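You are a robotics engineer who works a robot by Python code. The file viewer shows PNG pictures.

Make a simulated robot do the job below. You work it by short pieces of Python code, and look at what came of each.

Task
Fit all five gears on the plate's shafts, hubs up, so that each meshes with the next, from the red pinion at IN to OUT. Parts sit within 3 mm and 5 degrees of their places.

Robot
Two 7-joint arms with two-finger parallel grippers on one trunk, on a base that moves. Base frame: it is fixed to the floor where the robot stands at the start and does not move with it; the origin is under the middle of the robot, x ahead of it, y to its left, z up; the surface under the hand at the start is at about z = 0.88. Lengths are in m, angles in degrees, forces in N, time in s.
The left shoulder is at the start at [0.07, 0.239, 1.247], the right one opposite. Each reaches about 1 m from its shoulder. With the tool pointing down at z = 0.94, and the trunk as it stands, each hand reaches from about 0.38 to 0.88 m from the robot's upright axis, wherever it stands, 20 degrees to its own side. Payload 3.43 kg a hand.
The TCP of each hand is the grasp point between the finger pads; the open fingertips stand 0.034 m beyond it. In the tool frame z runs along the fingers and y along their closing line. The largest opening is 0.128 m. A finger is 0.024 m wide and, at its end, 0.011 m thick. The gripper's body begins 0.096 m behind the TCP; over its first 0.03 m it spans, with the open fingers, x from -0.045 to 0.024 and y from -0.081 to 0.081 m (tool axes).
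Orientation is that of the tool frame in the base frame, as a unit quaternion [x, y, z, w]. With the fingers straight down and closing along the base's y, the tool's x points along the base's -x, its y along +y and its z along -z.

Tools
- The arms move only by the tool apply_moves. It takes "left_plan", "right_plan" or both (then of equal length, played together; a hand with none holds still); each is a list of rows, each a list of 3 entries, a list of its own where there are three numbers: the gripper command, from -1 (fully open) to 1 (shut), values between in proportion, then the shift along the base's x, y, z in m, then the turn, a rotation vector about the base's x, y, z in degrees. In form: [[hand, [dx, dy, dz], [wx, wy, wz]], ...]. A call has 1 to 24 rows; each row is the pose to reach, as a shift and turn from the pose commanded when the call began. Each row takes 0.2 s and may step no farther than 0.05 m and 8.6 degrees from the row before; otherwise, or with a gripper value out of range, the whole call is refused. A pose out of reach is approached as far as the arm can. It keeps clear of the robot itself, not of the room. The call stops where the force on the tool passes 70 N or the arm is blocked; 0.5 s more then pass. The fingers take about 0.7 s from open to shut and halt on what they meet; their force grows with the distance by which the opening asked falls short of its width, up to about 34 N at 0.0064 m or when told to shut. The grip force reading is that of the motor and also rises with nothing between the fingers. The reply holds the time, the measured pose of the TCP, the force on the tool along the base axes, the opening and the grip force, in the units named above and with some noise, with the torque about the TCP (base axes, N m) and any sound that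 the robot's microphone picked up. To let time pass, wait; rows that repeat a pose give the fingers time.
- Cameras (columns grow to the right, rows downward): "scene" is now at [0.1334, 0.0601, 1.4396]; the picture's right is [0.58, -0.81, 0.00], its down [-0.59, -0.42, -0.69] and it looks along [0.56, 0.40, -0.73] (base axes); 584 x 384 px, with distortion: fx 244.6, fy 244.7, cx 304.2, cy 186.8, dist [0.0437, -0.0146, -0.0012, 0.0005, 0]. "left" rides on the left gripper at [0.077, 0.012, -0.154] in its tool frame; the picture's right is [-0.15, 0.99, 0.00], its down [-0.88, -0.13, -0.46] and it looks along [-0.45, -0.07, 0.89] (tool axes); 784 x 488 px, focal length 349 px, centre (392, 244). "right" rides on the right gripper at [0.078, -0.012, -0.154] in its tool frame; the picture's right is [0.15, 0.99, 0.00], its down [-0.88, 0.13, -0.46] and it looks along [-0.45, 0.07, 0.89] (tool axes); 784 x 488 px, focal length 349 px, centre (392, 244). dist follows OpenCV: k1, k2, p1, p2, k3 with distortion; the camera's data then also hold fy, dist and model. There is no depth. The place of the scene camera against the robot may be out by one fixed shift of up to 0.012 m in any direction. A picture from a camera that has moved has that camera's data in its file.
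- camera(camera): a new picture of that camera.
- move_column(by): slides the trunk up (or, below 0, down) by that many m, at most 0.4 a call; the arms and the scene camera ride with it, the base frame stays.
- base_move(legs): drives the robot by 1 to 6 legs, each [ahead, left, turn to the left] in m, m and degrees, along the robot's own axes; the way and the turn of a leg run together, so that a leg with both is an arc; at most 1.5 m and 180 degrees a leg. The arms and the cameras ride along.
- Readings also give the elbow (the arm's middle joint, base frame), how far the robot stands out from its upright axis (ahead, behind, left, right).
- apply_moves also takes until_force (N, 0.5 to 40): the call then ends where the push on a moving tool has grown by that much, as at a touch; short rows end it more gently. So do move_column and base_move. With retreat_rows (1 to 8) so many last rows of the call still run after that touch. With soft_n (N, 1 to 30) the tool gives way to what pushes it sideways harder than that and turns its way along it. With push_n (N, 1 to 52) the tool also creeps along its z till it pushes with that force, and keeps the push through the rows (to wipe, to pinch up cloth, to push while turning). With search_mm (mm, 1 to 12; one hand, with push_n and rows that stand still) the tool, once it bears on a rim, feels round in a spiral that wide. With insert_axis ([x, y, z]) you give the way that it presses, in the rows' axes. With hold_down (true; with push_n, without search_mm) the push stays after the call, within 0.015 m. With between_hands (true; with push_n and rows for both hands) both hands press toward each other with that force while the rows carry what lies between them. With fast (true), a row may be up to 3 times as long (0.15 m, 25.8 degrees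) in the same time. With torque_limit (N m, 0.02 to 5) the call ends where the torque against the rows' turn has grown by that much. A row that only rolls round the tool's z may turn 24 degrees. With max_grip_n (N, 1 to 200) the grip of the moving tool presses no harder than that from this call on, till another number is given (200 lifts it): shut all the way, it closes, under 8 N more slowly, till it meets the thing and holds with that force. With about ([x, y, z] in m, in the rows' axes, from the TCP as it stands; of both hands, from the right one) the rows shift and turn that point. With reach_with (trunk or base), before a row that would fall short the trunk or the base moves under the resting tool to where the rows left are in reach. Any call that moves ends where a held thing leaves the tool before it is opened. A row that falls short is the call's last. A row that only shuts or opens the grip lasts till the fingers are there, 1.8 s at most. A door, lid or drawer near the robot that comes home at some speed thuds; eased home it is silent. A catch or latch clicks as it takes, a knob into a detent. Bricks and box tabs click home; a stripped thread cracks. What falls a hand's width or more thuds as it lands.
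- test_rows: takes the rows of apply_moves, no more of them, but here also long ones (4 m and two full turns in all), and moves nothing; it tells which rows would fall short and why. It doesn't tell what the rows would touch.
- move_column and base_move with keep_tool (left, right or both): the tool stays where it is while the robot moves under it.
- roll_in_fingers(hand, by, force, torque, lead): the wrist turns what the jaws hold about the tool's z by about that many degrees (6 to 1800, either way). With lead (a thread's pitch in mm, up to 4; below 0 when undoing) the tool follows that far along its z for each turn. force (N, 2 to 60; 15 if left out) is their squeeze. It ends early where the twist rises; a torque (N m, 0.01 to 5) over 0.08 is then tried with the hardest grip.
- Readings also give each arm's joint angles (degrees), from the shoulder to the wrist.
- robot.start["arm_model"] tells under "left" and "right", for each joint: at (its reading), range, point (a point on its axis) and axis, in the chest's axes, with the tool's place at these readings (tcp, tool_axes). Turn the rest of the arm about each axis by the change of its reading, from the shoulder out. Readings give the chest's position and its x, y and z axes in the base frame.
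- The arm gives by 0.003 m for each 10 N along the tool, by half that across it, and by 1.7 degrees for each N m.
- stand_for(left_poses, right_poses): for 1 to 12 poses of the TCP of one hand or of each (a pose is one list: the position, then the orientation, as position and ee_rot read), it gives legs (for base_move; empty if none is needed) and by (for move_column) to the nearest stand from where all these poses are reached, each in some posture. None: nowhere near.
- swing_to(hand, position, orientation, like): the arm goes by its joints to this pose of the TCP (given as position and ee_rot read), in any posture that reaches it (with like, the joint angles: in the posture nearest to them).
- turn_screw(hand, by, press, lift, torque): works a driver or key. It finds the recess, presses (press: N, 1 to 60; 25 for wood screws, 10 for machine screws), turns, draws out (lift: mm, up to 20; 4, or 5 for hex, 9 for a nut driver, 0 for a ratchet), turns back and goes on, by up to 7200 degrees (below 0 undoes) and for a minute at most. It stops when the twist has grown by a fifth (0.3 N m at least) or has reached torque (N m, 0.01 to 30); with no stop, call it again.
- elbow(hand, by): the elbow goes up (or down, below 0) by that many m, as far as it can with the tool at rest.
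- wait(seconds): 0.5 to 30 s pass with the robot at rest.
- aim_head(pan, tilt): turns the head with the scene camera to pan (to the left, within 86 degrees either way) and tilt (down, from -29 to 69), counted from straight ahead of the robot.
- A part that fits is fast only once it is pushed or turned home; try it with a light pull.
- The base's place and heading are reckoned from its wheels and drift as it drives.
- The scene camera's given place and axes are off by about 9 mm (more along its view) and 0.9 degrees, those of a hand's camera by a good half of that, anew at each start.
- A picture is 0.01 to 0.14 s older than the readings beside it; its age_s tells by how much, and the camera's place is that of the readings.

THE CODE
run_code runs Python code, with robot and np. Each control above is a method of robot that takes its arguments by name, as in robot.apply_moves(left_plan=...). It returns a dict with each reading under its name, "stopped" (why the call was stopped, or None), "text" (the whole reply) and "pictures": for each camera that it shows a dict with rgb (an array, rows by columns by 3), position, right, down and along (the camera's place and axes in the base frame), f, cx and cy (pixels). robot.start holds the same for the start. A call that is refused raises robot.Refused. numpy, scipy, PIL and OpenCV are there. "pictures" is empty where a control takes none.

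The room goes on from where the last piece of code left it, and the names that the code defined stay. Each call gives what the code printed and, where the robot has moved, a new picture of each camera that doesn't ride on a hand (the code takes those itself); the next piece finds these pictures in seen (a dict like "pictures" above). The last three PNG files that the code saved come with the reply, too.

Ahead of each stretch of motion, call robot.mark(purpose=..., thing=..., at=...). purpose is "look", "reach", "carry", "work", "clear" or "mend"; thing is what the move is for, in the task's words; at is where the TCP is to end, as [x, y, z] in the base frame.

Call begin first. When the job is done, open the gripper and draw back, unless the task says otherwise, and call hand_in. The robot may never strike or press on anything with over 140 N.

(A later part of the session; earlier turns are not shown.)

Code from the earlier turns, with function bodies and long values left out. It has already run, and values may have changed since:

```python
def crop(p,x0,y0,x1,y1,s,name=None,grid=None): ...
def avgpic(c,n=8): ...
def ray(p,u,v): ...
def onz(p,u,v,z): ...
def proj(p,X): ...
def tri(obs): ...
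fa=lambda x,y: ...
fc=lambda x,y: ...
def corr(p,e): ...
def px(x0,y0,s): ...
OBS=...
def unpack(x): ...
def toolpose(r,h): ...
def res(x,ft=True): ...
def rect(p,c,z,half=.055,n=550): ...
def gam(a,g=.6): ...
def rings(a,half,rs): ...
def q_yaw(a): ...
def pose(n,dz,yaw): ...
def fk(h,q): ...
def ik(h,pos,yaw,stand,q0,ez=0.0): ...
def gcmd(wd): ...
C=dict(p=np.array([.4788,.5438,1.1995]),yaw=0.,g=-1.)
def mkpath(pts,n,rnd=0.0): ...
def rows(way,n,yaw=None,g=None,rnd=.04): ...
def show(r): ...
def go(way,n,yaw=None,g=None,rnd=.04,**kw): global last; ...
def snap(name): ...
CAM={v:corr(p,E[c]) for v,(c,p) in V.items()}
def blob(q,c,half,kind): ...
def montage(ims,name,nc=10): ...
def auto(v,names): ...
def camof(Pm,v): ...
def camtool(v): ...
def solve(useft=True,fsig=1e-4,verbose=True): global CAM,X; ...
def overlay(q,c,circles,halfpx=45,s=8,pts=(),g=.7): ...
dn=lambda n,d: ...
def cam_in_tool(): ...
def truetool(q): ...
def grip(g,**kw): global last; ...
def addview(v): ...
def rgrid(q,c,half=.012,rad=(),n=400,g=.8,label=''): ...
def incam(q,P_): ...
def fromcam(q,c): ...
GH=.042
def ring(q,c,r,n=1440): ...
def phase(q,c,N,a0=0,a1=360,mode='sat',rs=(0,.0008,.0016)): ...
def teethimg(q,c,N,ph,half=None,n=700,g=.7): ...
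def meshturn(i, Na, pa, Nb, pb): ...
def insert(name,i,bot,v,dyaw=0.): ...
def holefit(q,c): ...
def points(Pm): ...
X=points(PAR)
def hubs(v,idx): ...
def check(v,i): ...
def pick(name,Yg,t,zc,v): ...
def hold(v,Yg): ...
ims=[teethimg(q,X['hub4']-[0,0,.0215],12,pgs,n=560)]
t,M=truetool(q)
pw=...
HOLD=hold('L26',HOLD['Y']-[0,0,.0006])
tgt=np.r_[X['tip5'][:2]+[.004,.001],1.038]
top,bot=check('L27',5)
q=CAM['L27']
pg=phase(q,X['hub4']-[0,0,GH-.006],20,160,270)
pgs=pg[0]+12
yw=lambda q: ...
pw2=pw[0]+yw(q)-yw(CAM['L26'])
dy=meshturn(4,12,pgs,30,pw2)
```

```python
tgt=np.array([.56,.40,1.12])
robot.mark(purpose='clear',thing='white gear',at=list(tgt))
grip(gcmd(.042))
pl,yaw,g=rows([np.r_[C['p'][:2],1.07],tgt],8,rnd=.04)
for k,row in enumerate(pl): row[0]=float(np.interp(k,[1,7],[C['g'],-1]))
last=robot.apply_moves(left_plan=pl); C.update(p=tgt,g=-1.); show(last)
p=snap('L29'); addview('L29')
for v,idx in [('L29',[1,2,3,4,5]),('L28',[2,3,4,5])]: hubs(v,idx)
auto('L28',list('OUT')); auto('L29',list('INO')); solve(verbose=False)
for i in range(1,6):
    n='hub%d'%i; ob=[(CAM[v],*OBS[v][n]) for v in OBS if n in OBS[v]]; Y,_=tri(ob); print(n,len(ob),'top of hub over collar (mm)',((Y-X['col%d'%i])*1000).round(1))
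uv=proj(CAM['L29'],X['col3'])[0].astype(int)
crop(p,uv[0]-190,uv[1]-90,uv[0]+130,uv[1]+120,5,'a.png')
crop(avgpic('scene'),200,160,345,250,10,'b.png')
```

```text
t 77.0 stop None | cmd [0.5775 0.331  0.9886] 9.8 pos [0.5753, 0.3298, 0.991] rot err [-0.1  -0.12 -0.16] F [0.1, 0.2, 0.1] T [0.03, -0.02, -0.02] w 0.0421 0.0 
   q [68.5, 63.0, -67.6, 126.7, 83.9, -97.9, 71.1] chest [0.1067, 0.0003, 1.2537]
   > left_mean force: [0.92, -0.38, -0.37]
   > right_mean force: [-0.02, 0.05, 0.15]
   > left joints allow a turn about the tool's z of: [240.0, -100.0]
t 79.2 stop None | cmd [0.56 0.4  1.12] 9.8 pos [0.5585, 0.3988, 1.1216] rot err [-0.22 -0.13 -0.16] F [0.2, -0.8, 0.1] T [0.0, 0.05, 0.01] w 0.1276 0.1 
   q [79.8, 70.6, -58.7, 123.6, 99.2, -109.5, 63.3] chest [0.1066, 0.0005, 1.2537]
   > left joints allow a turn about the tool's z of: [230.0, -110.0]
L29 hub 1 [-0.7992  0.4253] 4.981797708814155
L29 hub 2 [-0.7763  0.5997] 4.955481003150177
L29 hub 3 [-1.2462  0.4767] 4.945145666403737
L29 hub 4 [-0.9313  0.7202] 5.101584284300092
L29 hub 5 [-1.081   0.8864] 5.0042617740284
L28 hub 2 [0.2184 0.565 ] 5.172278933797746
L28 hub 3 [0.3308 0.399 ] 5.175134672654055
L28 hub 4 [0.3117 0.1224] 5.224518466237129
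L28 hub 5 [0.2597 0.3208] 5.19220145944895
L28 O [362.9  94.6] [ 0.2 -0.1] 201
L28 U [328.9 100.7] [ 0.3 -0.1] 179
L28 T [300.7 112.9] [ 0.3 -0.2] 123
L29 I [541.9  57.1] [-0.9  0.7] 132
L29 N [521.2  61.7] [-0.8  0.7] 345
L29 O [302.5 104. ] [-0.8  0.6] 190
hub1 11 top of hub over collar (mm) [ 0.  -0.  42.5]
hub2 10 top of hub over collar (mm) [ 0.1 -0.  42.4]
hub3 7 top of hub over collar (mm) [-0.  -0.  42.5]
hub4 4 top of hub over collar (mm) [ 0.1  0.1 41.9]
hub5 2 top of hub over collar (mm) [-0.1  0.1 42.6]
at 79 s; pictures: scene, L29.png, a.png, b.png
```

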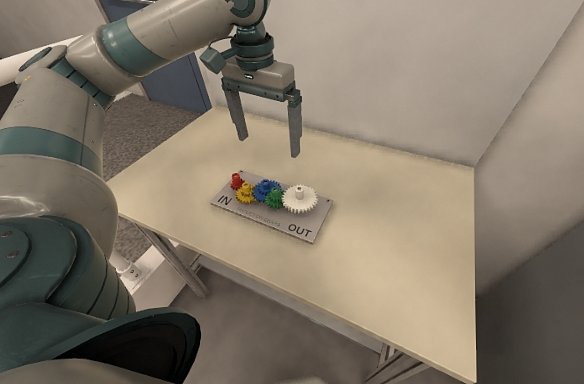

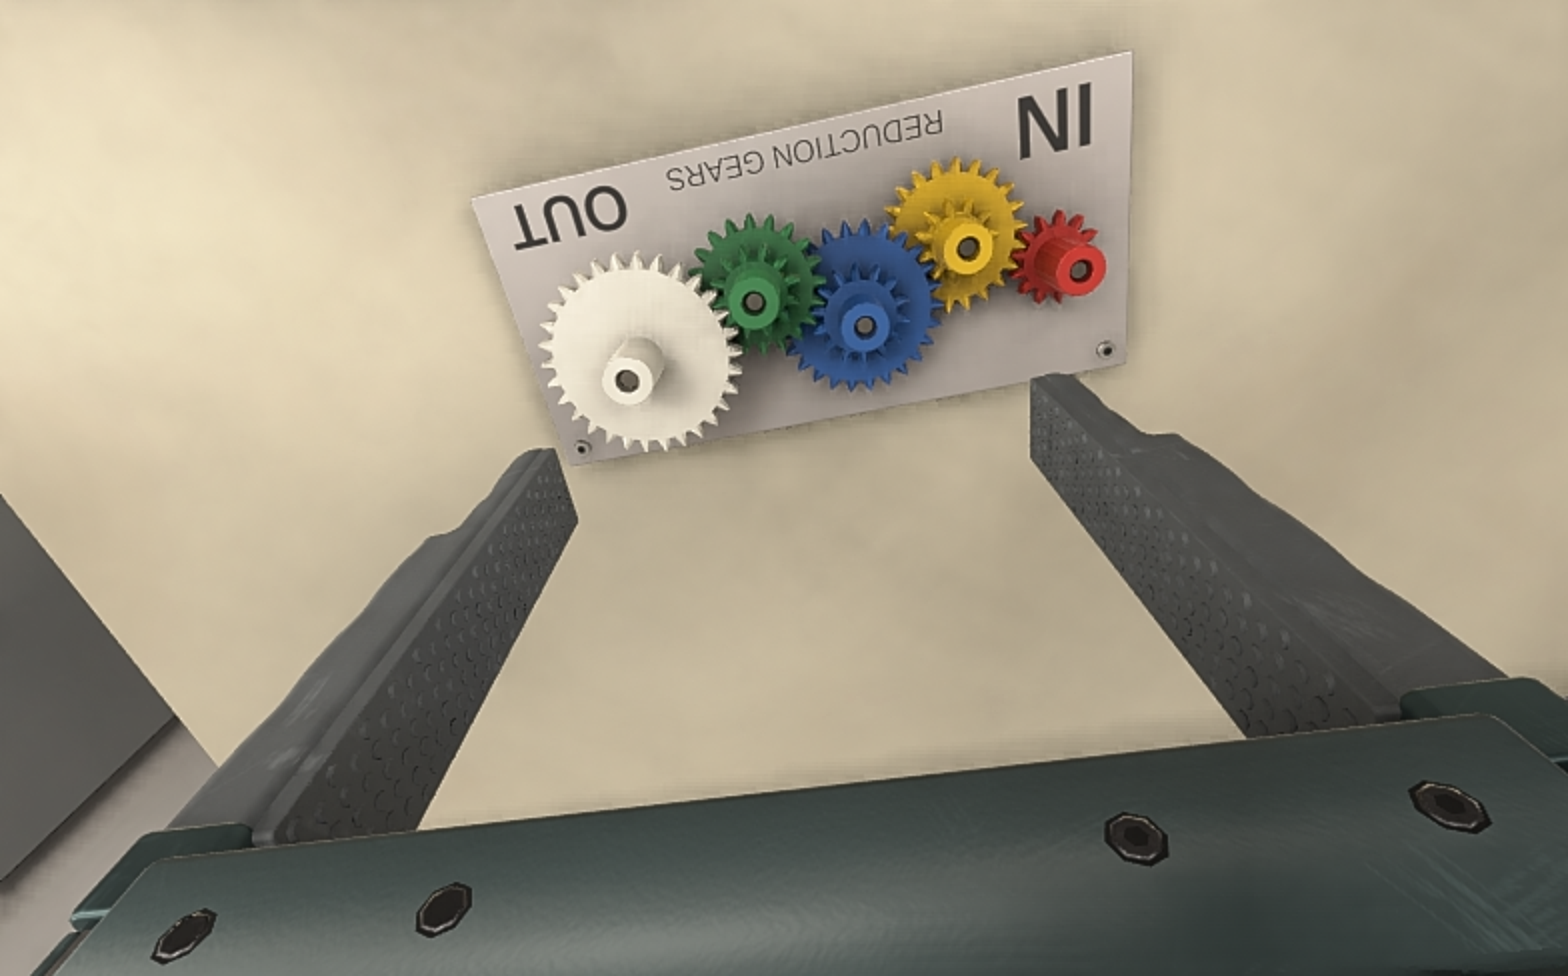

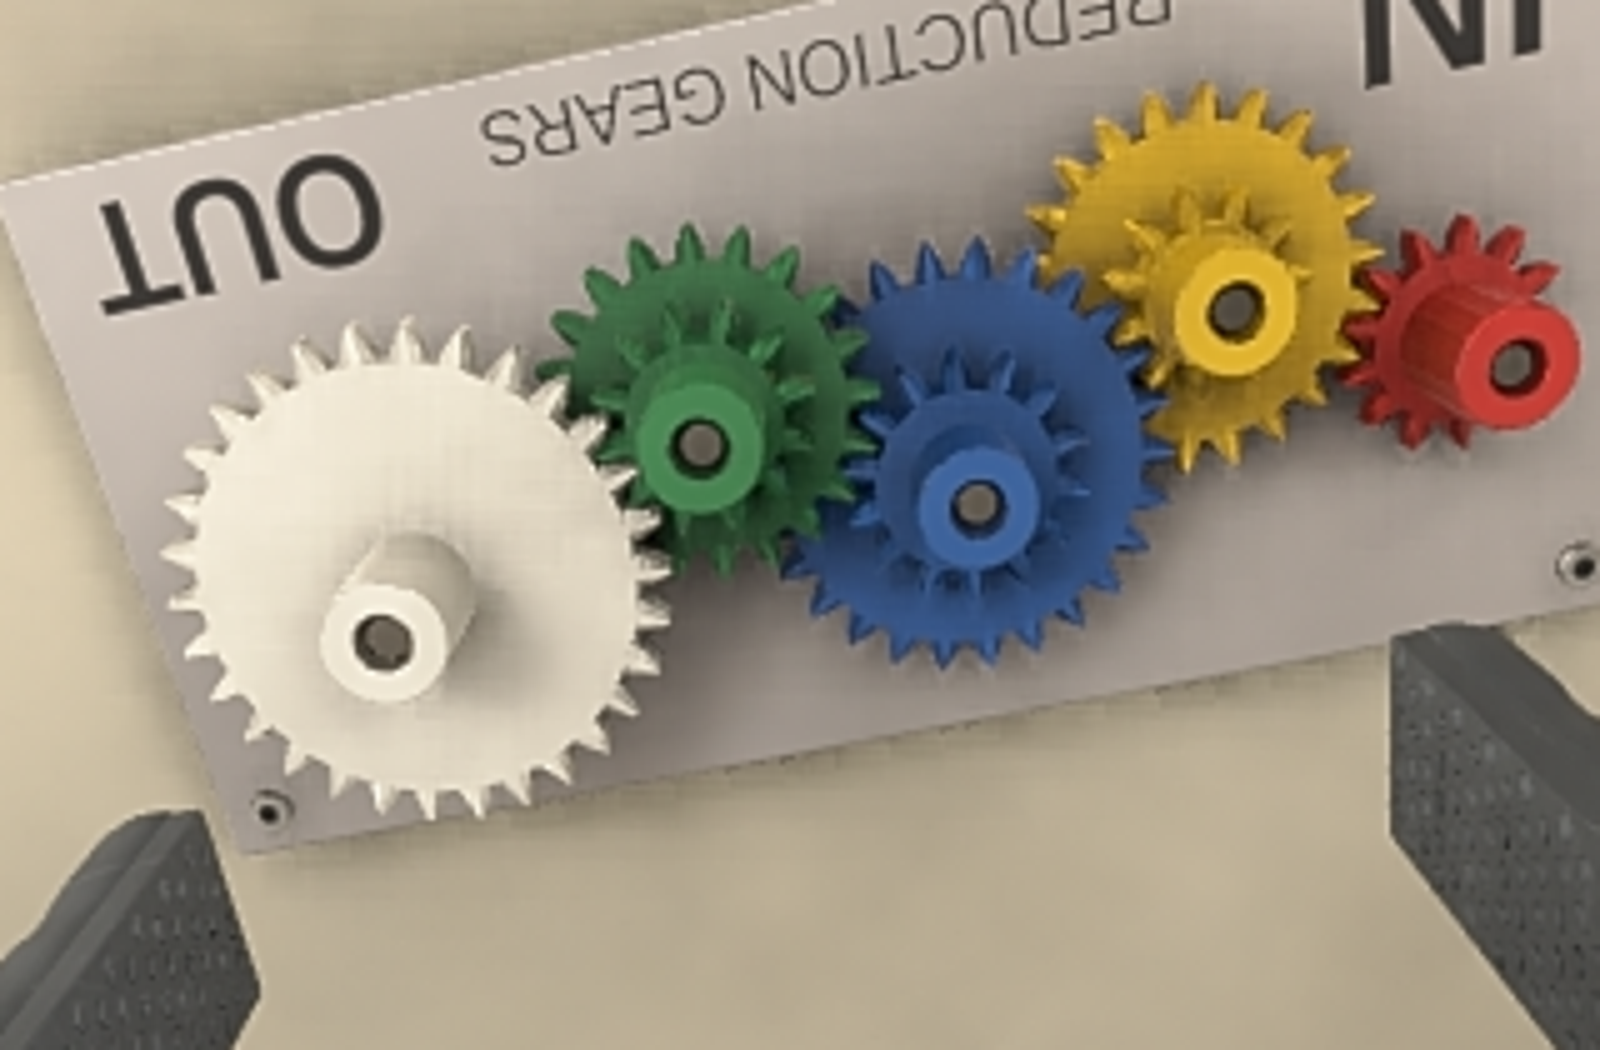

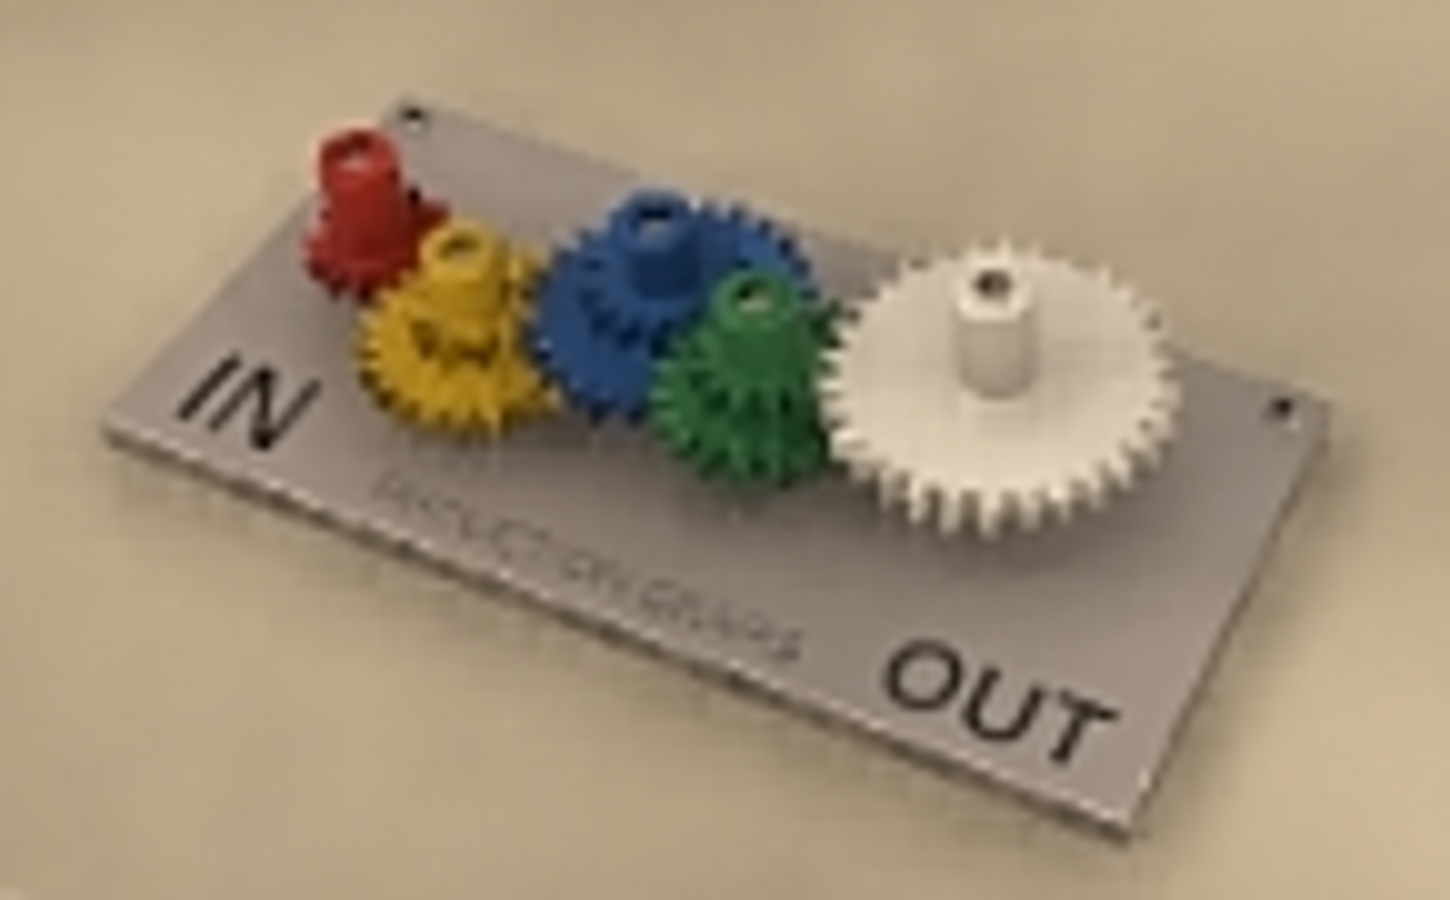

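Request:
hand_in()

```text
Handed in.
```

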